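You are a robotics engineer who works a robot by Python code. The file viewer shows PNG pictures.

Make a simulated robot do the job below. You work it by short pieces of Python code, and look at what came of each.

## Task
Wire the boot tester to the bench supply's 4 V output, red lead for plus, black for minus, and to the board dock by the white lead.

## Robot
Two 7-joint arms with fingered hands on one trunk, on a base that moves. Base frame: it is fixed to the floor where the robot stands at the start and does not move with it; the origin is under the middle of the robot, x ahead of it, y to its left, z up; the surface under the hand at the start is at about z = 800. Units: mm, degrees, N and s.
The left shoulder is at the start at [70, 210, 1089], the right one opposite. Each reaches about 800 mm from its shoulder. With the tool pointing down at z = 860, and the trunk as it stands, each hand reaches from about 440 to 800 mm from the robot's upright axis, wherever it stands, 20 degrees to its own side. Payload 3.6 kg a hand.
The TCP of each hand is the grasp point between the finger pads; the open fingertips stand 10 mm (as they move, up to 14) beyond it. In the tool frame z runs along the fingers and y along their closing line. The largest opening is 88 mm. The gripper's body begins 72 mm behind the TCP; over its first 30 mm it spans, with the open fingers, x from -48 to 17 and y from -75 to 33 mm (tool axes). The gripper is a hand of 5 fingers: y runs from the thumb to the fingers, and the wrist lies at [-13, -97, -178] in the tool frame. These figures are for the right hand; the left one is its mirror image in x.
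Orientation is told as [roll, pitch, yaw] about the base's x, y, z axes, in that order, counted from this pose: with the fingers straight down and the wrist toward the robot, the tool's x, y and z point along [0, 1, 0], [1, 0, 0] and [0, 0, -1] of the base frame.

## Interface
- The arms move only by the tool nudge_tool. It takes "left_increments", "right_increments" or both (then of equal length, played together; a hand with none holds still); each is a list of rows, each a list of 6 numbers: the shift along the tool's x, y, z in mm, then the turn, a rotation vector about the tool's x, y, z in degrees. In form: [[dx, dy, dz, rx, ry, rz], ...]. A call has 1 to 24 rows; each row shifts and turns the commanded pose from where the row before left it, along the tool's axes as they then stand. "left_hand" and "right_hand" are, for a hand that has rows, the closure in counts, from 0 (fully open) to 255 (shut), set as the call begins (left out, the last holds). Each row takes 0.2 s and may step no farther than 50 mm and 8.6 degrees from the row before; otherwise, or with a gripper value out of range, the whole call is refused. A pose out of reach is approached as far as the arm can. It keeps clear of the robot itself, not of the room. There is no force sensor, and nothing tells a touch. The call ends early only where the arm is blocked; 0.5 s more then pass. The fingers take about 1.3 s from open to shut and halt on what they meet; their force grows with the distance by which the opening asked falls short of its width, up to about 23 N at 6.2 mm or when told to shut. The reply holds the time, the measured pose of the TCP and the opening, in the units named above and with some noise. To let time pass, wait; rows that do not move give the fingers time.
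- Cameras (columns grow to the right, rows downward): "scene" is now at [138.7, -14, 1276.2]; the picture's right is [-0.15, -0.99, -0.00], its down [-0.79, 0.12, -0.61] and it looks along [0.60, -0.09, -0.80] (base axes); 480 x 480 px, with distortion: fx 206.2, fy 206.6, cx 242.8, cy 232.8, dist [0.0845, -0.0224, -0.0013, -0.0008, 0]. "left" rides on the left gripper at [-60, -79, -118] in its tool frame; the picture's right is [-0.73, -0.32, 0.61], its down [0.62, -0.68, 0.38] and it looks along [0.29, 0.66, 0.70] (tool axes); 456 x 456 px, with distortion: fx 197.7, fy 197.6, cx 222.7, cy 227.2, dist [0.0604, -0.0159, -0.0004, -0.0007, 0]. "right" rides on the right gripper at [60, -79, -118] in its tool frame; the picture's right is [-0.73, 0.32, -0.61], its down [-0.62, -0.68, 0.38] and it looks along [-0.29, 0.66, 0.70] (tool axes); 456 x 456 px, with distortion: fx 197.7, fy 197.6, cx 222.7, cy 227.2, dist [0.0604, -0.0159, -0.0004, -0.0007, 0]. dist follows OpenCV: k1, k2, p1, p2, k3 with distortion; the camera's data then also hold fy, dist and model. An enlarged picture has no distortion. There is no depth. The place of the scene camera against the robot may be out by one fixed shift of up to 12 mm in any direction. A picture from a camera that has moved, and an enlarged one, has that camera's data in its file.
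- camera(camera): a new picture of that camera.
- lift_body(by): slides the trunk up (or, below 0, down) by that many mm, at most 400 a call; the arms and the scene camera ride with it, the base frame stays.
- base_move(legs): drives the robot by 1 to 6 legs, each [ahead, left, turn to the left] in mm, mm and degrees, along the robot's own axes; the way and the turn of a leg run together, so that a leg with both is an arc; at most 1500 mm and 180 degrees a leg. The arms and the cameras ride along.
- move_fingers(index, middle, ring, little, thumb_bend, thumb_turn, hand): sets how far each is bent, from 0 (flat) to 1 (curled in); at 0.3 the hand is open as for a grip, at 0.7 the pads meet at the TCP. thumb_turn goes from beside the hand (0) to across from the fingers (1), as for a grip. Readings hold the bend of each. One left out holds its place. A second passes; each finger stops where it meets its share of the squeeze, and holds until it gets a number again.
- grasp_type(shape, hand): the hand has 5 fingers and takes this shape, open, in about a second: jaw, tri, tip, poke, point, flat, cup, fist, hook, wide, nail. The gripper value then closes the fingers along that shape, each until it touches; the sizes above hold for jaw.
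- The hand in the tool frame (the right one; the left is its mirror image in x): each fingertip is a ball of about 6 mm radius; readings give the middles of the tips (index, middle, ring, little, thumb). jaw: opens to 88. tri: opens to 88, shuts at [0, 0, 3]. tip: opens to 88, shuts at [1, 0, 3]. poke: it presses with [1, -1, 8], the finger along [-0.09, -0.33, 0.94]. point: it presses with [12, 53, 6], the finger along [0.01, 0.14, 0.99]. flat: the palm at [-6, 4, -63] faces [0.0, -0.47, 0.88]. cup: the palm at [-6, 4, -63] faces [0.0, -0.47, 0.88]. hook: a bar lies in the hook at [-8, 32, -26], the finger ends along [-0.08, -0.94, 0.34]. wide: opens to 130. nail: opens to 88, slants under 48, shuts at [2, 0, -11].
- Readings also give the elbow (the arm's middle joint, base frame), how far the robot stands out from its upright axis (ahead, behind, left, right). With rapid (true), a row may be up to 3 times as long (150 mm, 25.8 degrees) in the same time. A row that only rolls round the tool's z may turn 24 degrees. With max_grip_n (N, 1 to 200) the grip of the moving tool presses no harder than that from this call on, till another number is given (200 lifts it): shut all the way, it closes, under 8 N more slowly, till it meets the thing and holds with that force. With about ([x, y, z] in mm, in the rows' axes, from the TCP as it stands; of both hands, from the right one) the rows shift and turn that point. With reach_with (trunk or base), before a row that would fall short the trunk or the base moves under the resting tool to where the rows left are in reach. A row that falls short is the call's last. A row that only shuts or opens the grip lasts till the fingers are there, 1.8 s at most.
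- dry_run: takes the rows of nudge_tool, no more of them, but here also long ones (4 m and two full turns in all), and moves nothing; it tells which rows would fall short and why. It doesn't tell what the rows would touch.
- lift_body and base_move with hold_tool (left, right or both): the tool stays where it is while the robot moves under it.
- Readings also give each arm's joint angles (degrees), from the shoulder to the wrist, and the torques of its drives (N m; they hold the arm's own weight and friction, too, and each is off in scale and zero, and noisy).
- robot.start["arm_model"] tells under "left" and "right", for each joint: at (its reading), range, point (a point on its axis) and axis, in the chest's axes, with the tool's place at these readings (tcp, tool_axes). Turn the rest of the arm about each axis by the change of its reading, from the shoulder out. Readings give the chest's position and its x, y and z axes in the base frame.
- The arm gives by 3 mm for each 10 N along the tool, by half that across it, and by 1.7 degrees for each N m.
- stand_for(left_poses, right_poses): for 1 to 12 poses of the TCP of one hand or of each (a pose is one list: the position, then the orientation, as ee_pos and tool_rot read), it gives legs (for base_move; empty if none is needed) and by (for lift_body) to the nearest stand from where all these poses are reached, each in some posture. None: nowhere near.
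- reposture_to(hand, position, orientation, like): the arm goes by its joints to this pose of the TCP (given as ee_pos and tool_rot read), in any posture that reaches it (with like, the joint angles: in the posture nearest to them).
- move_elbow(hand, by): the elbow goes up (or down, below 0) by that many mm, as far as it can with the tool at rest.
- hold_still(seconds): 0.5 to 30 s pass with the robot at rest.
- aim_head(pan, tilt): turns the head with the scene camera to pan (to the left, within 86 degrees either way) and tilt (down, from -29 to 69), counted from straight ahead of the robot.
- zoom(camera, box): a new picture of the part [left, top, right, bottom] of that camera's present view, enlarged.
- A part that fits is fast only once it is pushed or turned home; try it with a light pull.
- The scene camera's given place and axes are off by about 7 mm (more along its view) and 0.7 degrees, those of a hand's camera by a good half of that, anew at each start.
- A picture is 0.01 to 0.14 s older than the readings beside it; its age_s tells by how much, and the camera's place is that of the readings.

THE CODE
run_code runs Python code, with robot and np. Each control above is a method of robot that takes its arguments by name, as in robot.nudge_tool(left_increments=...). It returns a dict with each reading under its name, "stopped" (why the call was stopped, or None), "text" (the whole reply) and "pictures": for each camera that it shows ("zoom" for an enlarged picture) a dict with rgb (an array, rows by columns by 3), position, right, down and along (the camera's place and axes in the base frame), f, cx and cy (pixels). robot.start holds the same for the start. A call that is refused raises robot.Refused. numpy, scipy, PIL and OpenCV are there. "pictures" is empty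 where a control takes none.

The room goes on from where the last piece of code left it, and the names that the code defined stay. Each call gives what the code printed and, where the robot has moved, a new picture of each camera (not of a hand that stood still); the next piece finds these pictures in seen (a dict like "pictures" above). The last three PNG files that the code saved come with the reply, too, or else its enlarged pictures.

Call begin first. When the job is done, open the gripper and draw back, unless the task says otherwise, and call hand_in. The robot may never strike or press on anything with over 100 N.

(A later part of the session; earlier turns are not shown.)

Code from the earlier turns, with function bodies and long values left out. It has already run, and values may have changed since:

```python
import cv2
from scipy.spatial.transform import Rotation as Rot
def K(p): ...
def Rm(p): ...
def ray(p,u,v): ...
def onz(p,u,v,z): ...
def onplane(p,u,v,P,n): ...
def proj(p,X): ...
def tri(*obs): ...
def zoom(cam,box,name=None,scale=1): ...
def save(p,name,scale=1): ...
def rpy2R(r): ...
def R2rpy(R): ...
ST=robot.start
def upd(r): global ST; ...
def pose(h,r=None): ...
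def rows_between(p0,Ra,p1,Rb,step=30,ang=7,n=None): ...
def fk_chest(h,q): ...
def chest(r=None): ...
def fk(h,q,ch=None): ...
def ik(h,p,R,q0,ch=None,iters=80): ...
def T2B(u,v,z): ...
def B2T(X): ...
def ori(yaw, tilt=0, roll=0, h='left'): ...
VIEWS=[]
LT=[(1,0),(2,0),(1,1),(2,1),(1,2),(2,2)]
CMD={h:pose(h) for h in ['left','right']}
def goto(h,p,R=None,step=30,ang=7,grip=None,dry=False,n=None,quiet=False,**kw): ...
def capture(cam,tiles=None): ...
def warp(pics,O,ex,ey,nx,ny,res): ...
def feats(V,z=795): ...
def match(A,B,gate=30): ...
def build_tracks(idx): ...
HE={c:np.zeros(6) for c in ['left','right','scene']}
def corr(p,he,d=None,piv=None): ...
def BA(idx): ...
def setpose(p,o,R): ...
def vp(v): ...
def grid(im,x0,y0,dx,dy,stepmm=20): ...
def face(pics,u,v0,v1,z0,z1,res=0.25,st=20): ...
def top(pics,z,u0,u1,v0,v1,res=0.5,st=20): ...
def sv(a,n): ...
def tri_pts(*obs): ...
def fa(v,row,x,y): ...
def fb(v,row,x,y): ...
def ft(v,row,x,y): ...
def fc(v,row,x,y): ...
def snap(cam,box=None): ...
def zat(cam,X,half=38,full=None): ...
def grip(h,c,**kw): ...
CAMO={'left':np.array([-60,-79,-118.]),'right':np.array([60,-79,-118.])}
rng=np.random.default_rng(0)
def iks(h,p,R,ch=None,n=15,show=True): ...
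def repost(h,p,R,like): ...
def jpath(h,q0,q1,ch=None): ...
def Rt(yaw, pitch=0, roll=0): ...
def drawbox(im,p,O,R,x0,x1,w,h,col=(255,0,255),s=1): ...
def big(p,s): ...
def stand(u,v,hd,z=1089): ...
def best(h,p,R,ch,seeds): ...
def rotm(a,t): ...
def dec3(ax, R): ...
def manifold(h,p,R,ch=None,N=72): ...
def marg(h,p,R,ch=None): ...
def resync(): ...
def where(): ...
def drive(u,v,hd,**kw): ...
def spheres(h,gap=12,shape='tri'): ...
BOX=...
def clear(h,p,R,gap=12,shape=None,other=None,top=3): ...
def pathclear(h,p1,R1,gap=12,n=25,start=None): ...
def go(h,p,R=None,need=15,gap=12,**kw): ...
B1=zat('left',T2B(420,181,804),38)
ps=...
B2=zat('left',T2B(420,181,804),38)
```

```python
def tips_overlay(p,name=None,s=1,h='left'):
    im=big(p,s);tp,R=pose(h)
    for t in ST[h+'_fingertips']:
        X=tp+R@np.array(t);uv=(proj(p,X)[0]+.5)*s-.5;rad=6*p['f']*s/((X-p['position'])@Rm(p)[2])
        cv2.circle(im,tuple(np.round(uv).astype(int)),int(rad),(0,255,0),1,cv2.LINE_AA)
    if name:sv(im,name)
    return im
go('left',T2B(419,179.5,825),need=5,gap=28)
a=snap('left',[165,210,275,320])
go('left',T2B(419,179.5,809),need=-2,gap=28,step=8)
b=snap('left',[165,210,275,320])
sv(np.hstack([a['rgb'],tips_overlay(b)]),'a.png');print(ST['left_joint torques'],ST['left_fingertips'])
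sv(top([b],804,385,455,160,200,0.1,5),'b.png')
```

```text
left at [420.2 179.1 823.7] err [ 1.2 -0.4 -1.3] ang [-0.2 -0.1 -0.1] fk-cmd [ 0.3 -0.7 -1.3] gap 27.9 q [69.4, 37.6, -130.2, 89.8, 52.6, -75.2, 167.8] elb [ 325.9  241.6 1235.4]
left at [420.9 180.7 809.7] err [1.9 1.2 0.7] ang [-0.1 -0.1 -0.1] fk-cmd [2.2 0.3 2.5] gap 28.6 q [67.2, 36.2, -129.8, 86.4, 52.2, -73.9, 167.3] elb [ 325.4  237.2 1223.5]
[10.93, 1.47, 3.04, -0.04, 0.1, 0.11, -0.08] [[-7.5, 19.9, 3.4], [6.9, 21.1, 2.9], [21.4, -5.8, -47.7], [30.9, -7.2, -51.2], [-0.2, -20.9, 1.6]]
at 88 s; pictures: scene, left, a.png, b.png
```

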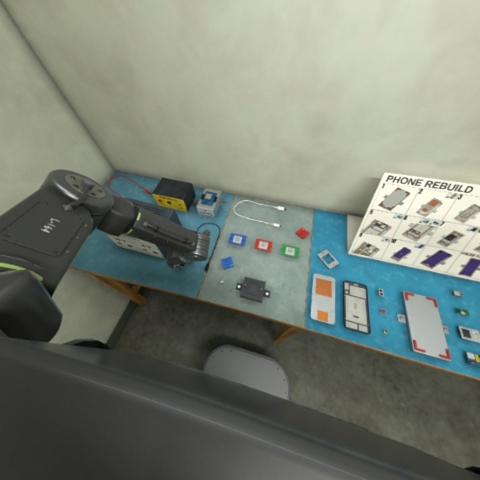

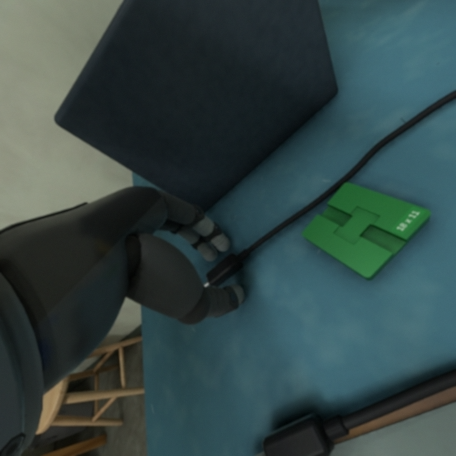

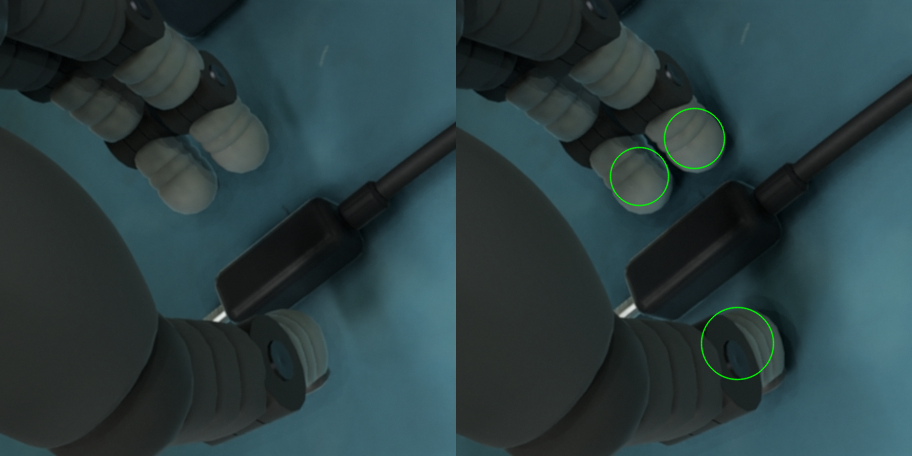

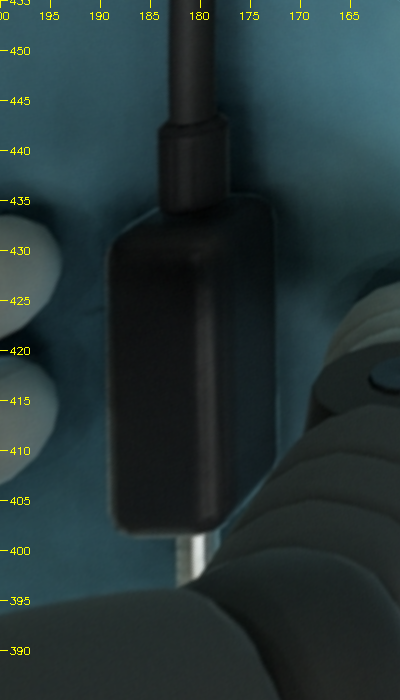

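```python
goto('left',T2B(419,179.5,810))
grip('left',255,max_grip_n=15)
a=snap('left',[165,210,275,320])
goto('left',T2B(417,179.5,828),step=6)
b=snap('left',[165,210,275,320])
sv(np.hstack([a['rgb'],b['rgb']]),'a.png');print(ST['left_joint torques'],ST['left_fingertips'])
```

```text
left at [420.9 180.8 809.7] err [ 1.9  1.3 -0.3] ang [-0.2 -0.1 -0.1] fk-cmd [2.4 0.  1.9] gap 29.1 q [67.3, 36.3, -129.8, 86.6, 52.2, -73.9, 167.3] elb [ 323.8  235.4 1226.7]
255 gap 4.4 [[-7.6, 8.8, 5.1], [6.9, 9.3, 4.3], [21.4, -5.8, -47.7], [30.9, -7.2, -51.2], [0.8, -13.3, 3.2]] [0.64, 0.66, 0.95, 0.96, 0.66, 1.0]
left at [418.5 180.3 827.6] err [ 1.5  0.8 -0.4] ang [-0.3 -0.1 -0.1] fk-cmd [1.2 0.4 0.3] gap 6.1 q [69.5, 38.5, -129.5, 91.0, 52.0, -76.1, 167.6] elb [ 320.7  248.  1233. ]
[12.56, 1.51, 3.42, -0.09, 0.11, -0.49, -0.11] [[-7.8, 8.1, 4.2], [8.8, 7.5, 2.7], [21.5, -6.1, -53.6], [30.4, -5.3, -58.9], [0.0, -10.7, 2.3]]
at 91 s; pictures: scene, left, a.png
```

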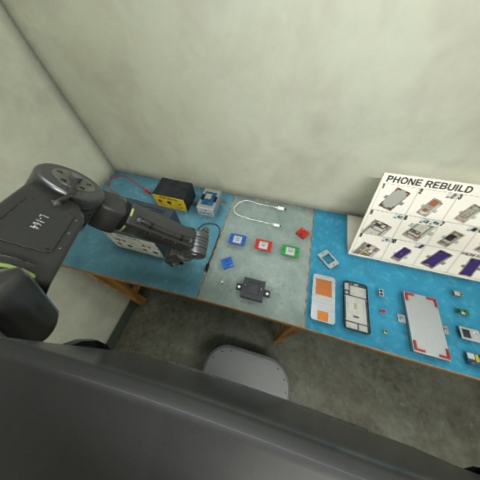

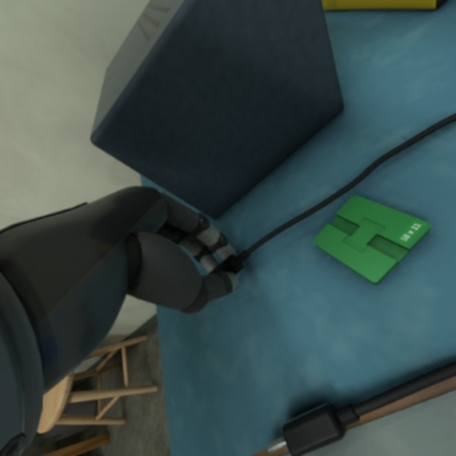

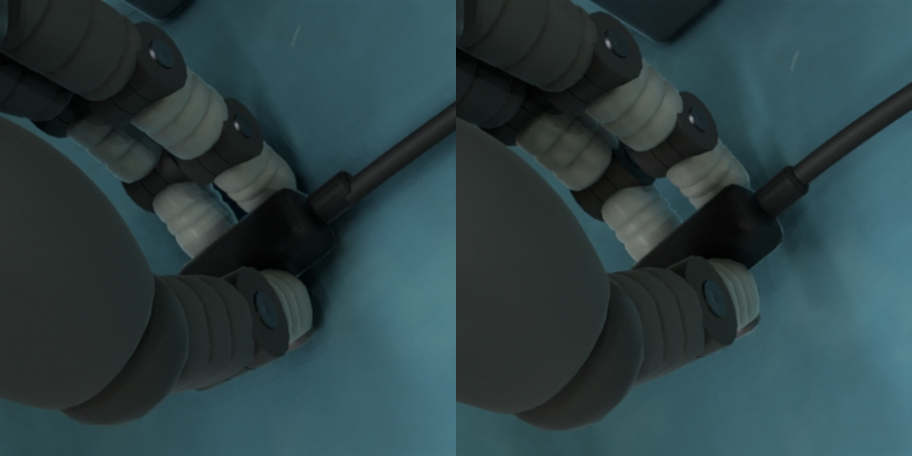

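```python
go('left',T2B(341,178,828),need=5,step=8)
goto('left',T2B(341,178,811),step=5)
grip('left',175)
goto('left',T2B(345,178,880),step=12)
save(zat('scene',T2B(480,140,800),55),'a.png',1.5)
```

```text
Traceback (most recent call last):
  File "code36", line 2, in <module>
    go('left',T2B(341,178,828),need=5,step=8)
    ~~^^^^^^^^^^^^^^^^^^^^^^^^^^^^^^^^^^^^^^^
  File "code30", line 35, in go
    if not t.startswith('every row'): raise Exception(t[:330])
                                      ^^^^^^^^^^^^^^^^^^^^^^^^
Exception: left hand would fall short: row 3 (row 3: joint 6, 7 at its end (1 is at the shoulder); short by 23.0 mm and 0.0 degrees; another posture of the arm reaches the last pose; with reach_with the robot looks for a place from which the rows are in reach)
left fingertips at the last pose, as now bent (base frame): [[396.0, 26.0, 824.0
at 91 s; pictures: scene
```

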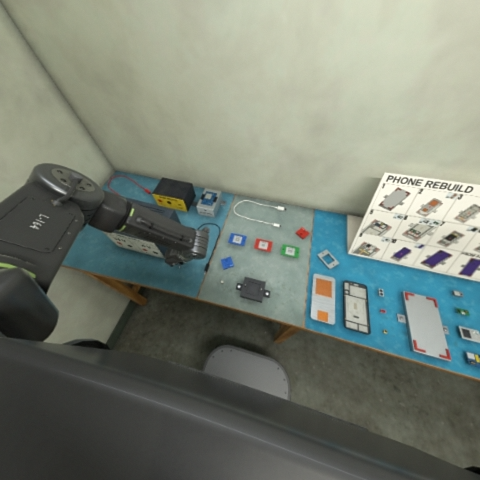

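```python
u,v,hd=where();drive(u-78,v,hd)
p=B2T(CMD['left'][0])
goto('left',T2B(p[0],p[1],811),step=5)
grip('left',175)
goto('left',T2B(p[0]+15,p[1],860),step=12)
save(zat('scene',T2B(480,140,800),55),'a.png',1.5)
```

```text
base at [ -60.5 -136.3   -0.2] L [343.8 180.1 826.4] R [ 334.4 -535.3 1289.7]
left at [342.5 179.5 811. ] err [-1.3 -0.6  0. ] ang [-0.  -0.1  0. ] fk-cmd [-2.4  0.5  0.8] gap 6.4 q [67.1, 37.0, -129.1, 87.2, 51.7, -74.4, 167.1] elb [ 242.1  239.7 1226.9]
175 gap 27.0 [[-7.6, 19.8, 4.3], [7.3, 20.3, 4.2], [20.0, -5.7, -47.2], [31.2, -5.5, -52.6], [0.7, -20.9, 2.4]] [0.57, 0.57, 0.95, 0.97, 0.57, 1.0]
left at [355.9 179.  861.9] err [-2.9 -1.   1.9] ang [-0.  -0.2  0. ] fk-cmd [-3.2 -0.9  2.6] gap 27.1 q [74.3, 40.8, -128.5, 95.0, 54.1, -79.2, 165.0] elb [ 245.2  253.5 1258.9]
at 97 s; pictures: scene, right, left, a.png
```

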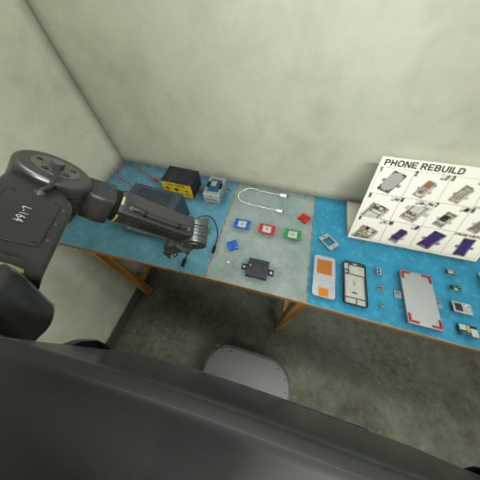

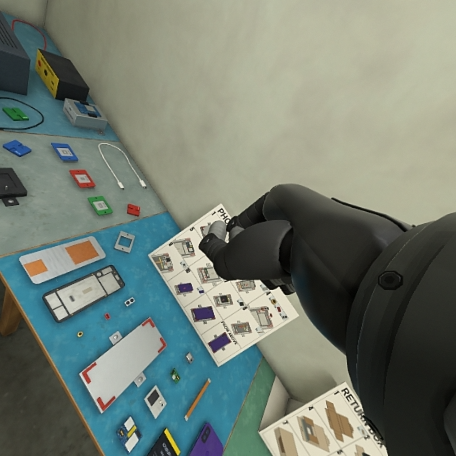

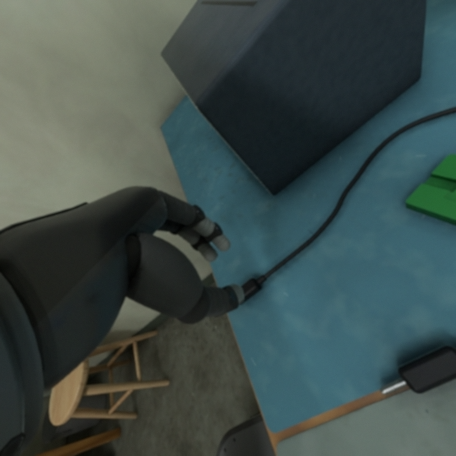

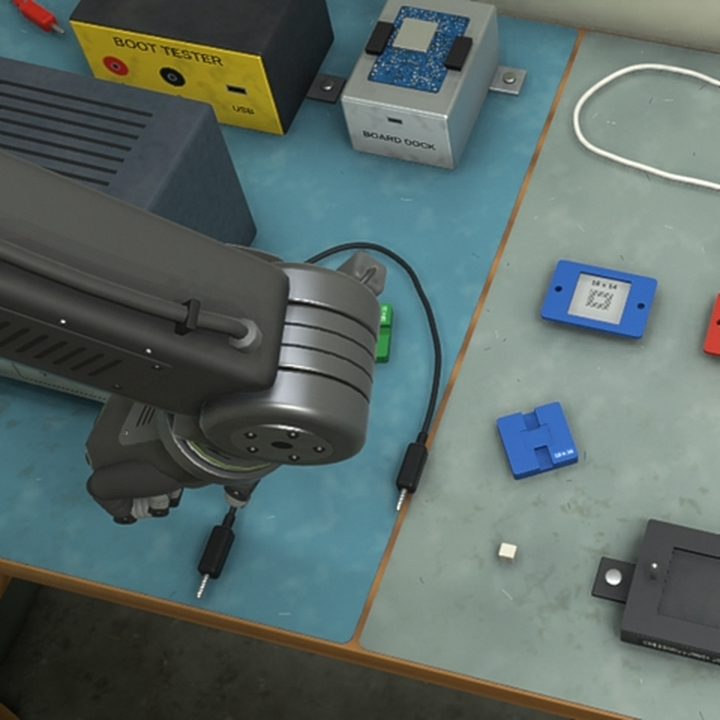

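```python
ps=[((420,88,808),ori(-90)),((500,120,950),ori(0)),((560,180,950),ori(60)),((630,250,920),ori(90)),((635,332,910),ori(90,-8)),((616,332,841),ori(90)),((630,332,841),ori(90)),((630,374,841),ori(90))]
for st in [(60,-70,0,1350),(60,-70,0,1320),(75,-40,0,1350),(75,-40,0,1320),(90,-20,0,1350)]:
    print(st,[marg('left',T2B(*p),R,stand(*st)) for p,R in ps])
go('left',T2B(400,170,930),ori(45))
drive(65,-60,0)
print(ST['chest position'])
```

```text
(60, -70, 0, 1350) [50, 21, 7, 10, 18, 20, 18, -99]
(60, -70, 0, 1320) [50, 19, 6, 8, 15, 17, 18, 23]
(75, -40, 0, 1350) [51, 17, 6, 8, 12, 17, 18, 21]
(75, -40, 0, 1320) [47, 16, 6, 6, 10, 14, 15, 17]
(90, -20, 0, 1350) [51, 13, 6, 7, 8, 15, 16, 18]
left at [396.1 168.5 930.9] err [-3.9 -1.5  0.9] ang [0.3 0.1 0.1] fk-cmd [-3.8 -0.8  2.6] gap 27.1 q [85.9, 52.0, -132.0, 111.2, 31.5, -71.1, 132.4] elb [ 214.8  300.1 1304.4]
base at [ 63.9 -64.   -0.2] L [523.  243.7 934.6] R [ 456.3 -459.6 1291.5]
[35.0, -85.0, 1340.3]
at 107 s; pictures: scene, right, left
```

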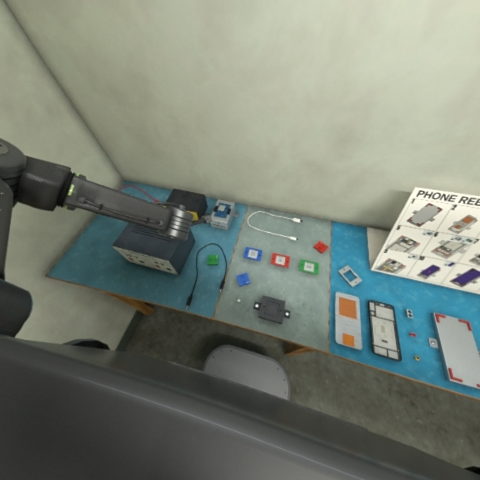

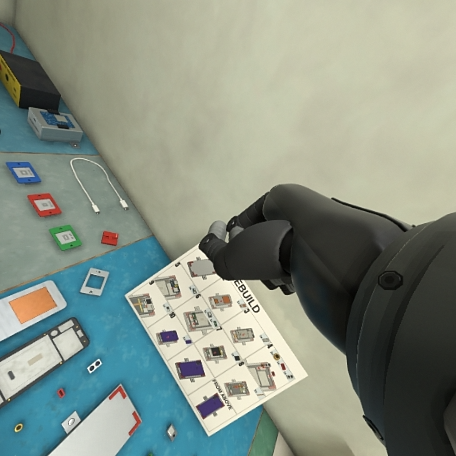

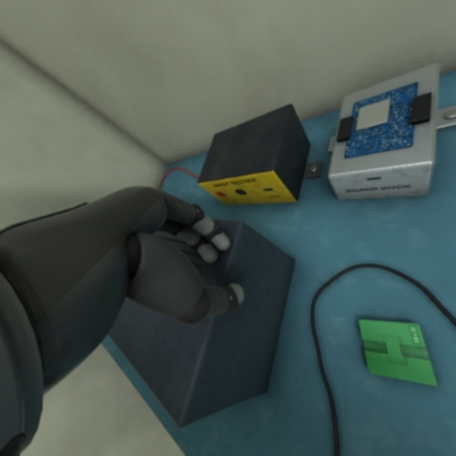

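```python
print(ST['left_joint torques'],ST['left_fingertips'])
p=B2T(CMD['left'][0]);goto('left',T2B(p[0],p[1]-10,990),step=15);resync()
print(ST['left_joint torques'],ST['left_fingertips'])
f=capture('left',LT);pics=[setpose(p,*corr(p,HE['left'])) for p in [f]+VIEWS[-1]['tiles']]
sv(np.hstack([top(pics,924.5,400,600,220,460,0.5),top(vp(4),924.5,400,600,220,460,0.5)]),'a.png')
sv(top(pics,803,420,720,60,300,0.5),'b.png')
```

```text
[10.16, -0.3, 3.62, -1.81, -0.35, 0.07, -0.01] [[-7.7, 20.9, 3.6], [8.3, 18.7, 3.2], [20.0, -5.7, -47.2], [31.2, -5.5, -52.6], [0.7, -20.9, 2.4]]
left at [523.6 234.3 990. ] err [0.6 0.6 0. ] ang [ 0.   0.  -0.1] fk-cmd [-2.9  0.1 -0.4] gap 28.9 q [94.2, 55.1, -130.9, 119.6, 37.2, -77.3, 128.7] elb [ 333.9  385.5 1335.9]
[11.96, -1.29, 4.73, -0.03, -0.12, -0.2, 0.01] [[-7.6, 19.7, 3.4], [8.1, 20.0, 2.7], [20.0, -5.7, -47.2], [31.2, -5.5, -52.6], [0.7, -20.9, 2.4]]
at 108 s; pictures: scene, left, a.png, b.png
```

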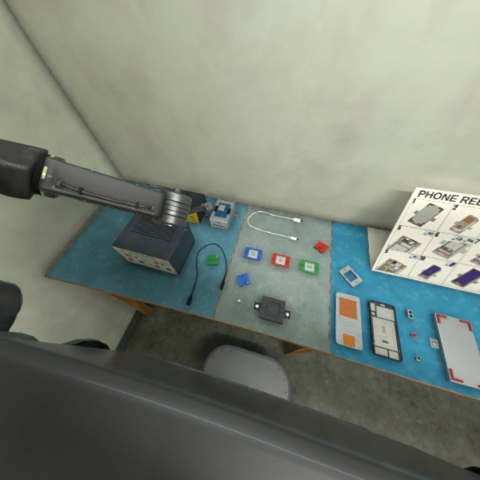

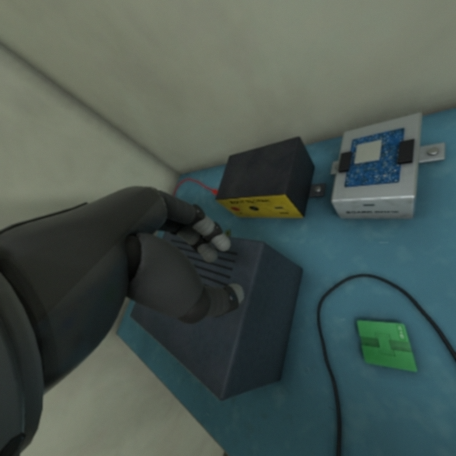

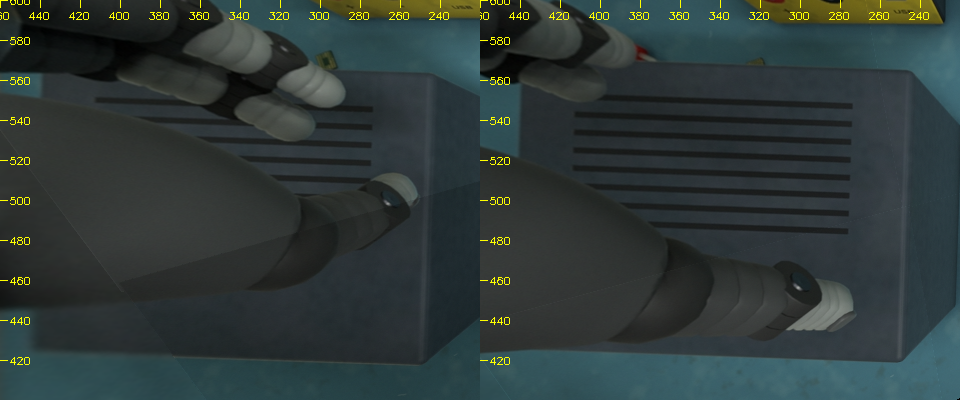

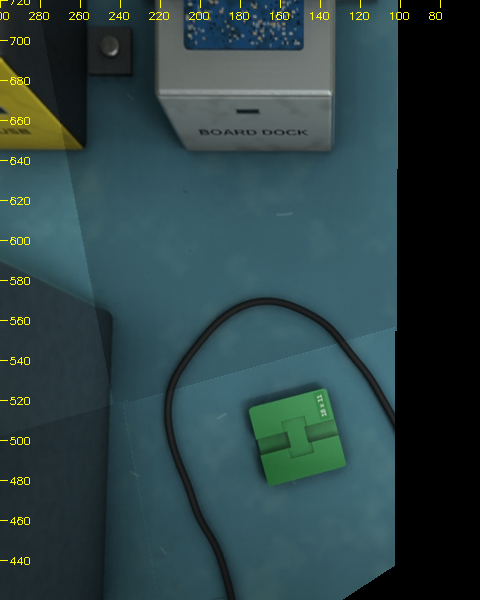

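```python
_drive=drive
def drive(u,v,hd,need=25,**kw):
    u0,v0,_=where()
    for h in ('left','right'):
        if kw.get('hold_tool') in (h,'both'):continue
        p,R=CMD[h];c=pathclear(h,p+T2B(u-u0,v-v0,0),R,30)
        if c[0]<need and not c[1].startswith('other'):raise Exception('ride-along '+h+str(c))
    return _drive(u,v,hd,**kw)
go('left',T2B(480,120,930),ori(-20))
go('left',T2B(420,88,870),ori(-90))
B1=zat('left',T2B(420,88,804),38)
sv(top([B1],804,385,455,68,108,0.1,5),'a.png')
```

```text
left at [480.2 120.3 928.6] err [ 0.2  0.3 -1.4] ang [ 0.1 -0.1  0.1] fk-cmd [-0.8 -0.1 -0.5] gap 28.9 q [75.3, 56.7, -123.7, 120.9, 8.7, -45.6, 87.6] elb [ 319.2  390.9 1278.6]
left at [421.   88.6 869.7] err [ 1.   0.6 -0.3] ang [ 0.1 -0.1  0.1] fk-cmd [-0.5  1.   0.2] gap 28.9 q [84.0, 40.3, -146.0, 102.9, -9.5, 5.8, 63.4] elb [ 380.5  332.8 1292.6]
at 113 s; pictures: scene, left, a.png
```

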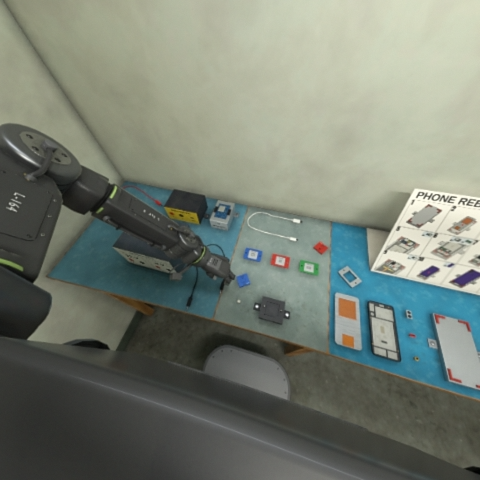

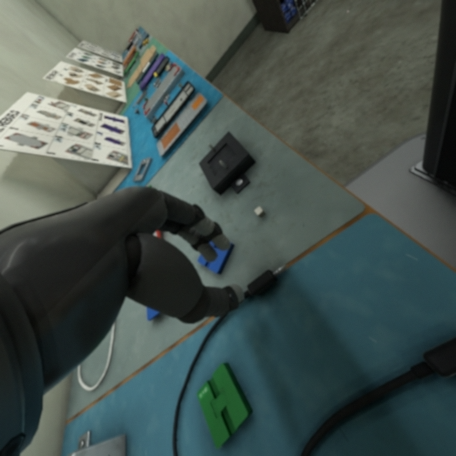

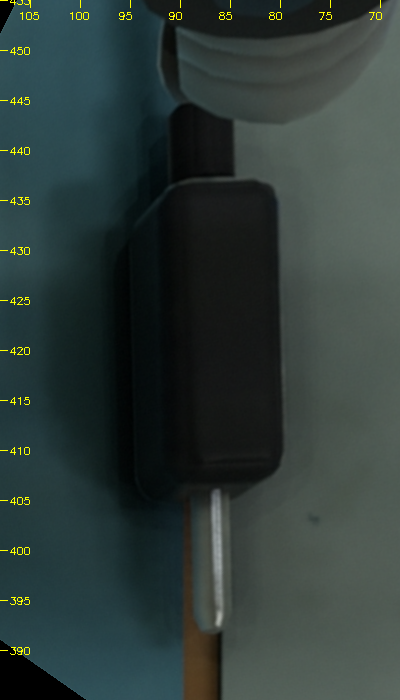

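```python
def own(h='left',box=(165,195,285,315)): return snap(h,box)
def toolview(p,z,h='left',res=0.1,x=(-40,25),y=(-25,25)):
    tp,R=pose(h)
    im,m=warp([p],tp+R@np.array([x[1],y[1],z]),-R[:,0],-R[:,1],int((x[1]-x[0])/res),int((y[1]-y[0])/res),res);return grid(im,x[1],y[1],-res,-res,5)
go('left',T2B(422.3,86.6,822),ori(-90.8),need=5,gap=28)
goto('left',T2B(422.3,86.6,811),step=6)
a=own();sv(toolview(a,805-811+12),'a.png');print(ST['left_joint torques'],ST['left_fingertips'])
```

```text
left at [421.8  87.3 821.8] err [-0.5  0.7 -0.2] ang [0.2 0.2 0.2] fk-cmd [-0.3  1.   0.5] gap 28.9 q [73.5, 38.1, -140.0, 92.5, -10.0, 8.8, 60.2] elb [ 374.8  320.6 1251.1]
left at [422.4  86.7 810.8] err [ 0.1  0.1 -0.2] ang [0.2 0.1 0.2] fk-cmd [0.6 0.7 0.6] gap 28.6 q [71.0, 37.6, -138.4, 89.9, -10.1, 9.5, 59.3] elb [ 372.4  319.2 1243.1]
[11.36, 1.54, 3.45, 0.57, 0.17, 0.13, -0.09] [[-7.6, 19.7, 3.4], [8.1, 20.0, 2.7], [20.0, -5.7, -47.2], [31.2, -5.5, -52.6], [0.7, -20.9, 2.4]]
at 115 s; pictures: scene, left, a.png
```

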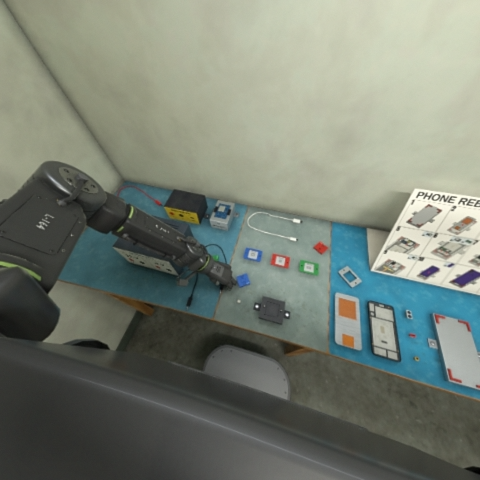

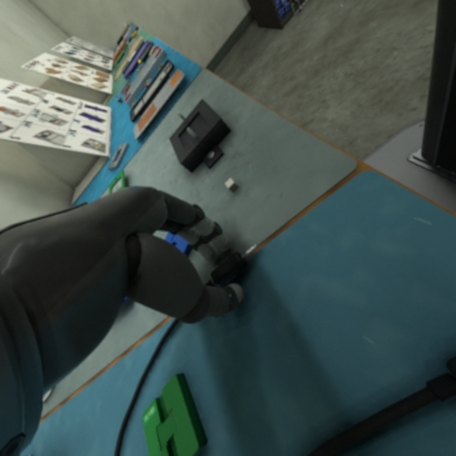

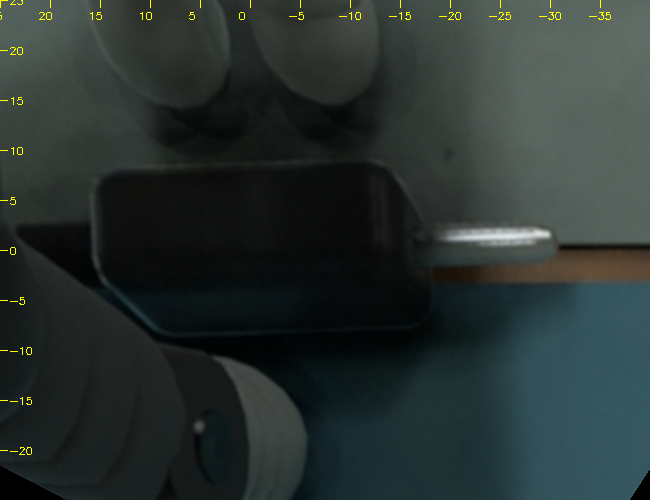

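```python
goto('left',T2B(422.3,86.6,809.8))
grip('left',255,max_grip_n=20)
goto('left',T2B(424,87,835),step=6)
b=own();sv(np.hstack([cv2.resize(b['rgb'],(500,500)),toolview(b,4)]),'a.png');print(ST['left_fingertips'])
```

```text
left at [422.5  86.8 810.6] err [0.2 0.2 0.8] ang [0.1 0.1 0.2] fk-cmd [-0.3  0.8  1.3] gap 28.7 q [70.8, 37.6, -138.3, 89.7, -10.1, 9.7, 59.2] elb [ 372.2  319.7 1240.9]
255 gap 13.6 [[-7.2, 15.2, 4.7], [7.5, 11.4, 3.1], [20.0, -5.7, -47.2], [29.7, -6.5, -52.1], [0.4, -14.5, 2.2]] [0.61, 0.66, 0.95, 0.96, 0.63, 1.0]
left at [424.9  86.2 833.6] err [ 0.9 -0.8 -1.4] ang [0.2 0.1 0.2] fk-cmd [-1.9 -0.  -0.8] gap 5.7 q [76.3, 38.5, -141.6, 94.8, -9.6, 8.4, 60.9] elb [ 376.4  322.3 1265.3]
[[-8.7, 8.5, 3.6], [11.6, 5.5, 1.7], [21.1, -4.2, -54.4], [31.5, -5.4, -58.2], [-0.8, -10.2, 1.5]]
at 118 s; pictures: scene, left, a.png
```

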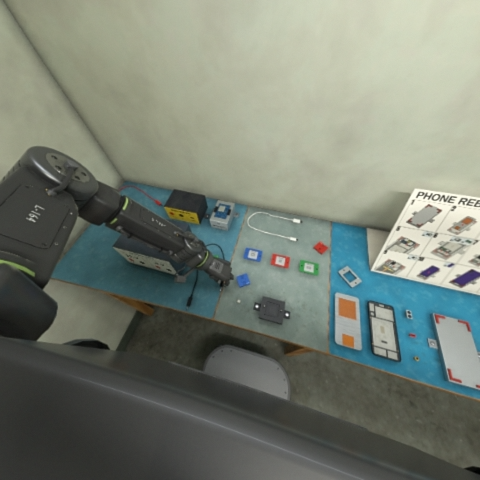

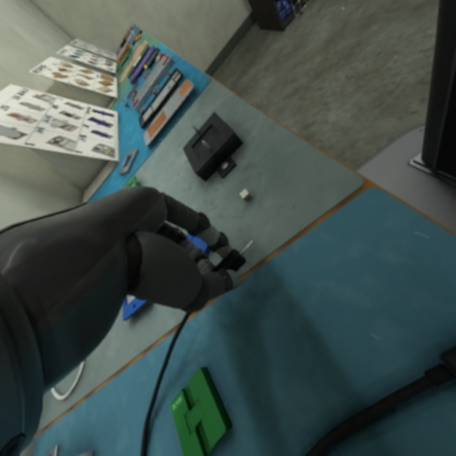

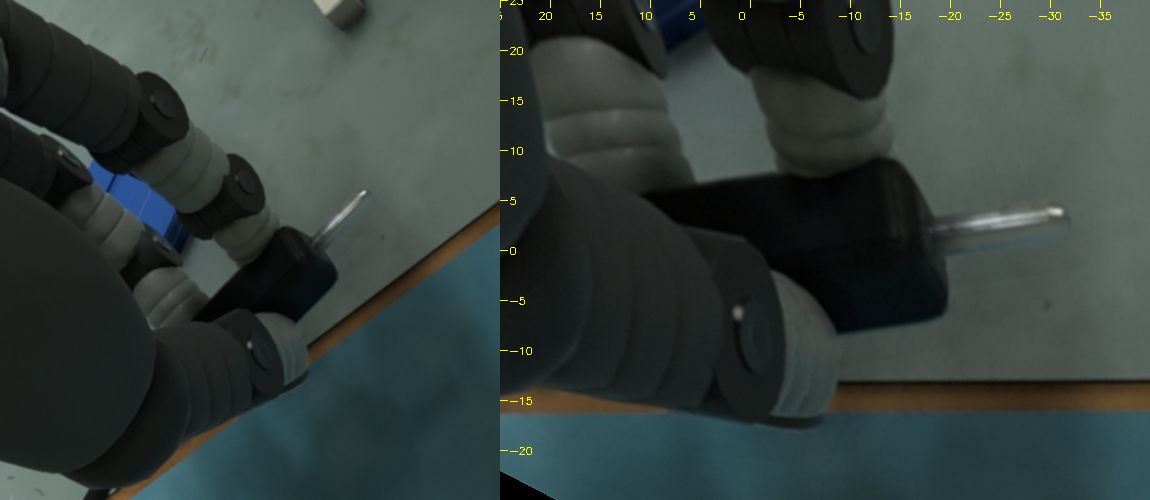

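```python
goto('left',T2B(422.3,86.6,811.5),step=6)
grip('left',185)
goto('left',T2B(422.3,86.6,812.5))
a=own();sv(toolview(a,8),'a.png');print(ST['left_fingertips'])
```

```text
left at [422.2  86.  810. ] err [-0.1 -0.6 -1.5] ang [0.2 0.1 0.2] fk-cmd [-1.8 -0.9  0.1] gap 4.6 q [71.1, 37.6, -138.5, 90.1, -9.8, 9.4, 59.1] elb [ 372.   320.1 1241.5]
185 gap 23.3 [[-7.0, 18.0, 4.7], [7.0, 18.3, 3.0], [20.6, -6.4, -47.0], [31.2, -6.9, -52.7], [0.0, -18.5, 3.7]] [0.59, 0.59, 0.96, 0.96, 0.59, 1.0]
left at [421.6  85.9 811.9] err [-0.7 -0.7 -0.6] ang [0.2 0.2 0.2] fk-cmd [-2.  -1.  -0.6] gap 22.7 q [71.3, 37.5, -138.7, 90.2, -9.8, 9.4, 59.2] elb [ 373.9  319.3 1239.8]
[[-7.0, 18.0, 4.7], [7.0, 18.3, 3.0], [20.3, -6.6, -45.9], [31.2, -6.9, -52.7], [0.0, -18.5, 3.7]]
at 122 s; pictures: scene, left, a.png
```

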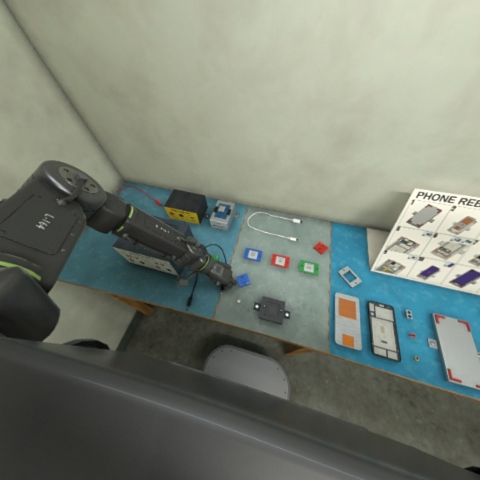

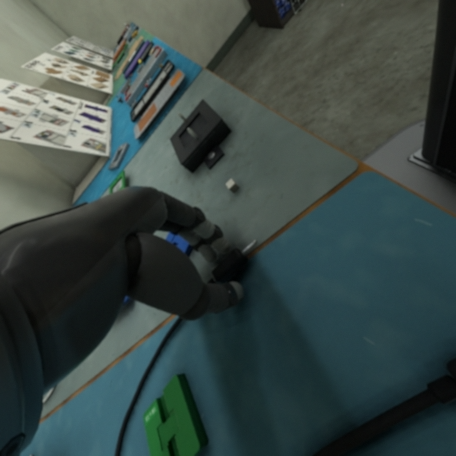

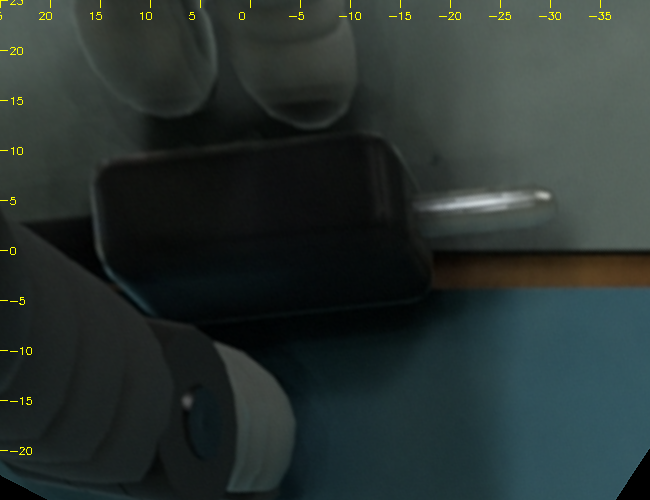

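```python
goto('left',T2B(420.8,85,812),ori(-87))
grip('left',222);grip('left',238,max_grip_n=200)
goto('left',T2B(423,86,835),step=6)
b=own();sv(np.hstack([cv2.resize(b['rgb'],(500,500)),toolview(b,5)]),'a.png');print(ST['left_fingertips'])
```

```text
left at [421.6  84.7 811. ] err [ 0.8 -0.3 -1. ] ang [ 0.1  0.2 -0.1] fk-cmd [-1.1 -1.1 -0.1] gap 22.7 q [70.3, 38.6, -137.4, 91.4, -8.8, 6.7, 59.9] elb [ 367.8  327.5 1236.2]
222 gap 12.3 [[-7.4, 12.1, 3.2], [7.0, 11.5, 2.9], [20.3, -6.6, -45.9], [29.0, -6.7, -52.2], [-1.0, -11.9, 2.1]] [0.65, 0.64, 0.95, 0.96, 0.65, 1.0]
238 gap 9.1 [[-6.9, 10.1, 2.9], [6.5, 9.3, 3.5], [20.2, -5.9, -51.3], [30.9, -7.9, -55.8], [-1.2, -9.1, 1.6]] [0.66, 0.67, 0.99, 1.0, 0.66, 1.0]
left at [423.5  86.7 834.3] err [ 0.5  0.7 -0.7] ang [0.1 0.2 0. ] fk-cmd [-1.6 -0.8  0.3] gap 9.5 q [75.7, 39.6, -140.7, 96.3, -8.0, 5.5, 61.2] elb [ 377.8  328.  1261.2]
[[-6.9, 10.1, 2.9], [8.2, 9.8, 3.2], [20.3, -3.7, -55.4], [31.4, -5.2, -59.3], [-0.8, -9.5, 2.0]]
at 126 s; pictures: scene, left, a.png
```

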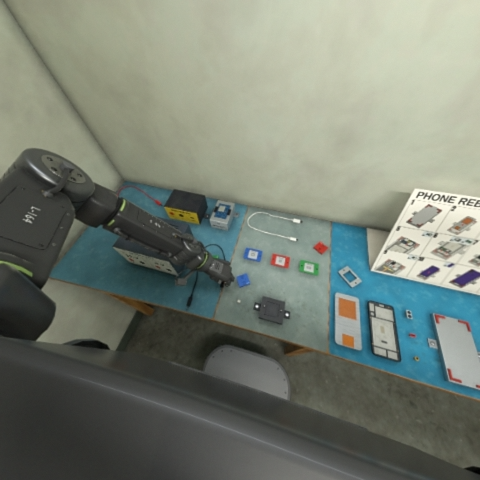

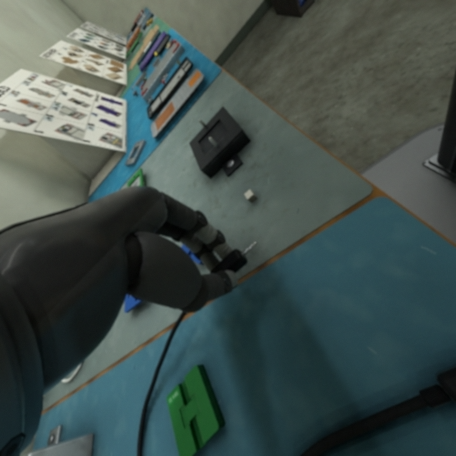

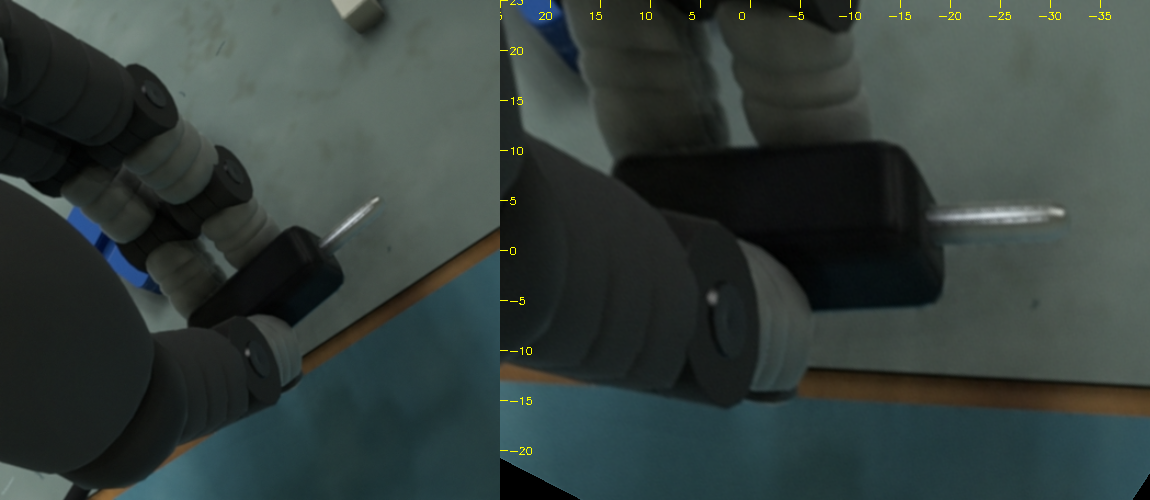

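```python
go('left',T2B(455,105,925),ori(-45),step=15,ang=5)
s1=zat('scene',T2B(490,150,830),50)
go('left',T2B(520,150,980),ori(10),step=15,ang=5)
s2=zat('scene',T2B(490,150,830),50)
sv(np.hstack([s1['rgb'],s2['rgb']]),'a.png')
```

```text
left at [454.4 105.1 924.9] err [-0.6  0.1 -0.1] ang [-0.   0.1  0.1] fk-cmd [-1.5  1.   0.7] gap 9.4 q [80.8, 57.6, -130.4, 120.0, 12.6, -27.0, 66.1] elb [ 316.5  395.3 1289.3]
left at [520.2 150.5 979.7] err [ 0.2  0.5 -0.3] ang [0.1 0.1 0.2] fk-cmd [-2.4  0.6 -0.3] gap 9.4 q [75.9, 57.0, -112.1, 122.8, 23.2, -67.7, 99.5] elb [ 319.5  391.6 1283.8]
at 131 s; pictures: scene, left, a.png
```

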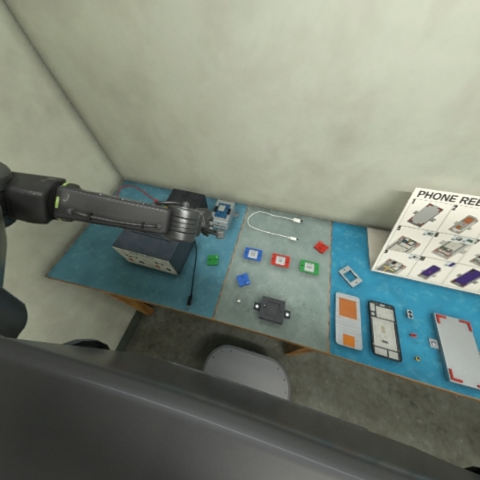

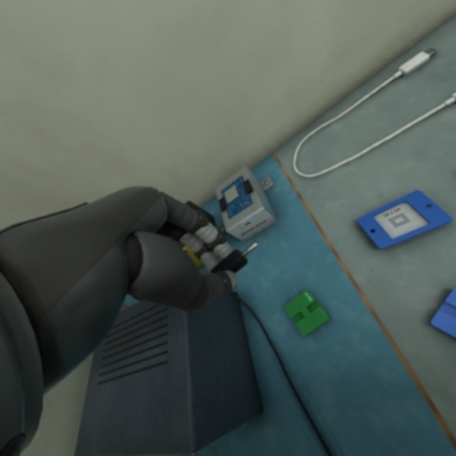

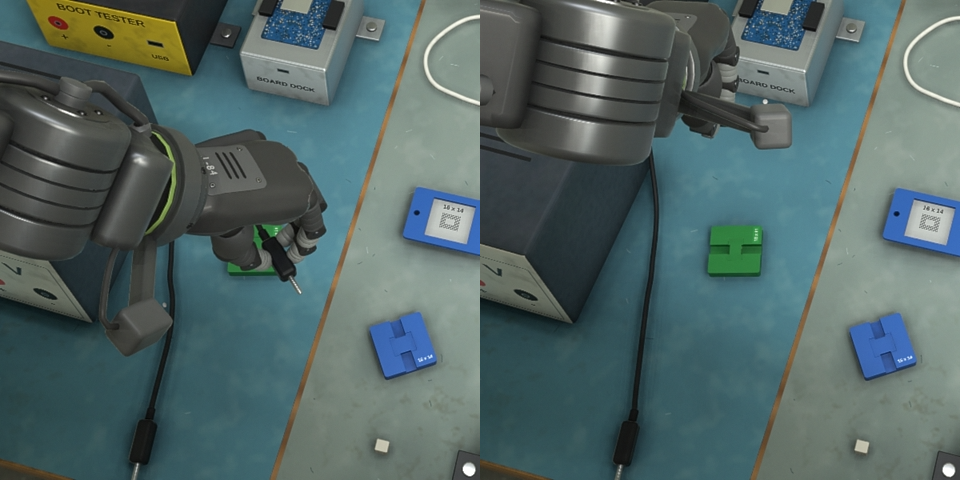

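```python
go('left',T2B(590,170,950),ori(50),step=15,ang=5)
go('left',T2B(622,205,930),ori(90),step=15,ang=5)
def seg_hits_box(a,b,key):
    c,hs,yw=BOX[key];P_=B2T(a+np.linspace(0.02,0.97,60)[:,None]*(b-a));q=np.abs(Rot.from_euler('z',-yw,degrees=True).apply(P_-c))-hs
    return (np.linalg.norm(np.maximum(q,0),axis=1)+np.minimum(q.max(1),0)).min()
def seg_hits_hand(a,b,h,ps,skip=('tip',)):
    nm,A=spheres(h,10,'tri' if h=='left' else 'fist');C=A[:,:3]@ps[1].T+ps[0];d=(b-a);t=np.clip((C-a)@d/(d@d),0,1)
    return (np.linalg.norm(a+t[:,None]*d-C,axis=1)-A[:,3]).min()
CR=np.array([[-0.73,0.32,-0.61],[-0.62,-0.68,0.38],[-0.29,0.66,0.70]])
def find_obs(targets,lposes,lo,hi,n=4000,ch=None,want=None,top=5,yawr=(20,130)):
    out=[]
    for i in range(n):
        c=T2B(*rng.uniform(lo,hi));R=ori(rng.uniform(*yawr),rng.uniform(-40,40),rng.uniform(-10,70),'right');p=c-R@CAMO['right']
        ok=True
        for X in targets:
            d=CR@(R.T@(X-c));x,y=d[:2]/d[2]
            if d[2]<0 or not(-0.85<x and -0.85<y<0.8 and (x<-0.25 or (y<-0.38 and x<0.7))):ok=False;break
        if not ok:continue
        if min(seg_hits_box(c,X,k) for X in targets for k in('supply','dock'))<4:continue
        if seg_hits_hand(c,targets[0],'left',lposes[0])<3:continue
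        cl=min(clear('right',p,R,other=lp)[0][0] for lp in lposes)
        if cl<30:continue
        m=marg('right',p,R,ch)
        if m<8:continue
        sc=min(m,25)+min(cl,50)*0.2-np.linalg.norm(c-targets[0])*0.1+(want(B2T(c)) if want else 0)
        out.append((sc,p,R,c,m,cl))
    out.sort(key=lambda a:-a[0])
    for o in out[:top]:print('%.1f'%o[0],'tcp',B2T(o[1]),'rpy',R2rpy(o[2]),'cam',B2T(o[3]),o[4],o[5])
    return out[:top]
lp=[(T2B(615,332,845),ori(90)),(T2B(622,205,930),ori(90)),(T2B(630,285,845),ori(90))]
OB=find_obs([T2B(647,332,841),T2B(610,332,860)],lp,(480,-60,860),(620,140,1000))
```

```text
left at [589.5 169.3 948.6] err [-0.5 -0.7 -1.4] ang [-0.2  0.1  0.2] fk-cmd [-2.1 -0.7  0.6] gap 9.4 q [82.3, 37.8, -119.5, 98.4, 43.8, -78.0, 129.7] elb [ 391.3  317.4 1291.6]
left at [622.1 205.6 928.9] err [ 0.1  0.6 -1.1] ang [-0.2 -0.1  0.1] fk-cmd [-0.4  0.2 -0.9] gap 9.2 q [83.4, 23.5, -127.8, 69.0, 74.1, -79.0, 146.1] elb [ 422.1  249.  1288. ]
-2.0 tcp [577.8  73.2 873.8] rpy [13.5 -4.1 20.2] cam [493.3  33.6 996.5] 25 69.6
-2.1 tcp [661.4  76.7 949.5] rpy [-45.3 -42.   57.3] cam [524.1  10.5 926.6] 26 41.8
-2.4 tcp [551.1  81.1 861.7] rpy [37.2  2.   2.4] cam [495.1  26.8 994.7] 28 53.2
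-3.0 tcp [674.2  75.5 909.4] rpy [-30.9 -33.2  42.4] cam [529.8  24.  925. ] 21 53.4
-3.1 tcp [632.2  83.8 899. ] rpy [-42.6 -25.4  43.8] cam [483.   45.7 906.8] 21 47.9
at 136 s; pictures: scene, left
```

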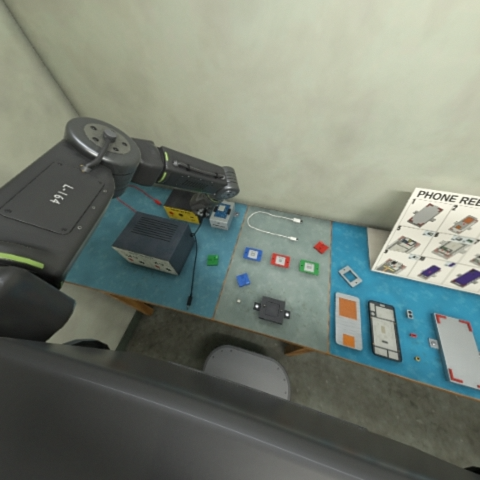

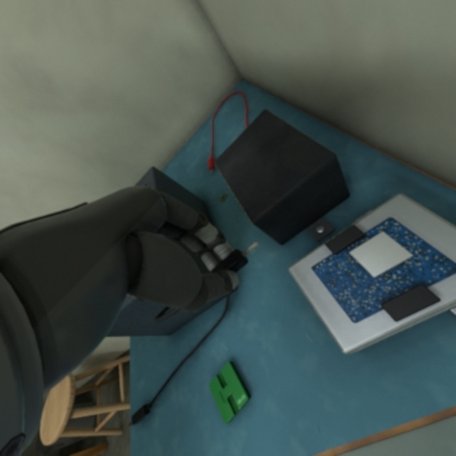

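```python
_,po,Ro,*_=OB[3]
print(clear('right',po,Ro,other=CMD['left'],top=4), B2T(po+Ro@np.array([-13,-97,-178])))
go('right',T2B(520,-200,1100),ori(55,-10,25,'right'))
go('right',po+T2B(-40,-60,70),Ro)
go('right',po,Ro)
s=zat('right',CMD['left'][0]+T2B(10,0,-5),38);save(s,'a.png',1.5)
s=zat('right',T2B(647,332,841),38);save(s,'b.png',1.5)
```

```text
[(57.2, 'other thb', 'f'), (70.3, 'dock', 'th'), (95.2, 'wall', 'f'), (101.9, 'table', 'cam')] [533.6 -47.2 989.6]
right at [ 520.  -199.8 1099.5] err [-0.   0.2 -0.5] ang [ 0.1  0.1 -0.1] fk-cmd [-0.9  0.7  0.9] gap 0.1 q [64.1, 71.9, -86.9, 129.0, 43.6, -18.1, 17.9] elb [ 244.8 -554.8 1289.4]
right at [634.   18.2 979.7] err [-0.3  2.6  0.3] ang [ 0.   0.  -0.1] fk-cmd [-2.2  1.4  1.5] gap 0.1 q [34.4, 16.9, -64.9, 84.6, -14.6, -18.3, 28.3] elb [ 313.1 -338.3 1099.8]
right at [675.5  76.8 908. ] err [ 1.2  1.3 -1.4] ang [-0.1  0.1 -0.1] fk-cmd [-0.7  1.8  1. ] gap 0.1 q [32.4, -7.6, -47.4, 45.1, -29.4, 3.1, 21.8] elb [ 317.4 -209.3 1096.7]
at 144 s; pictures: scene, right, a.png, b.png
```

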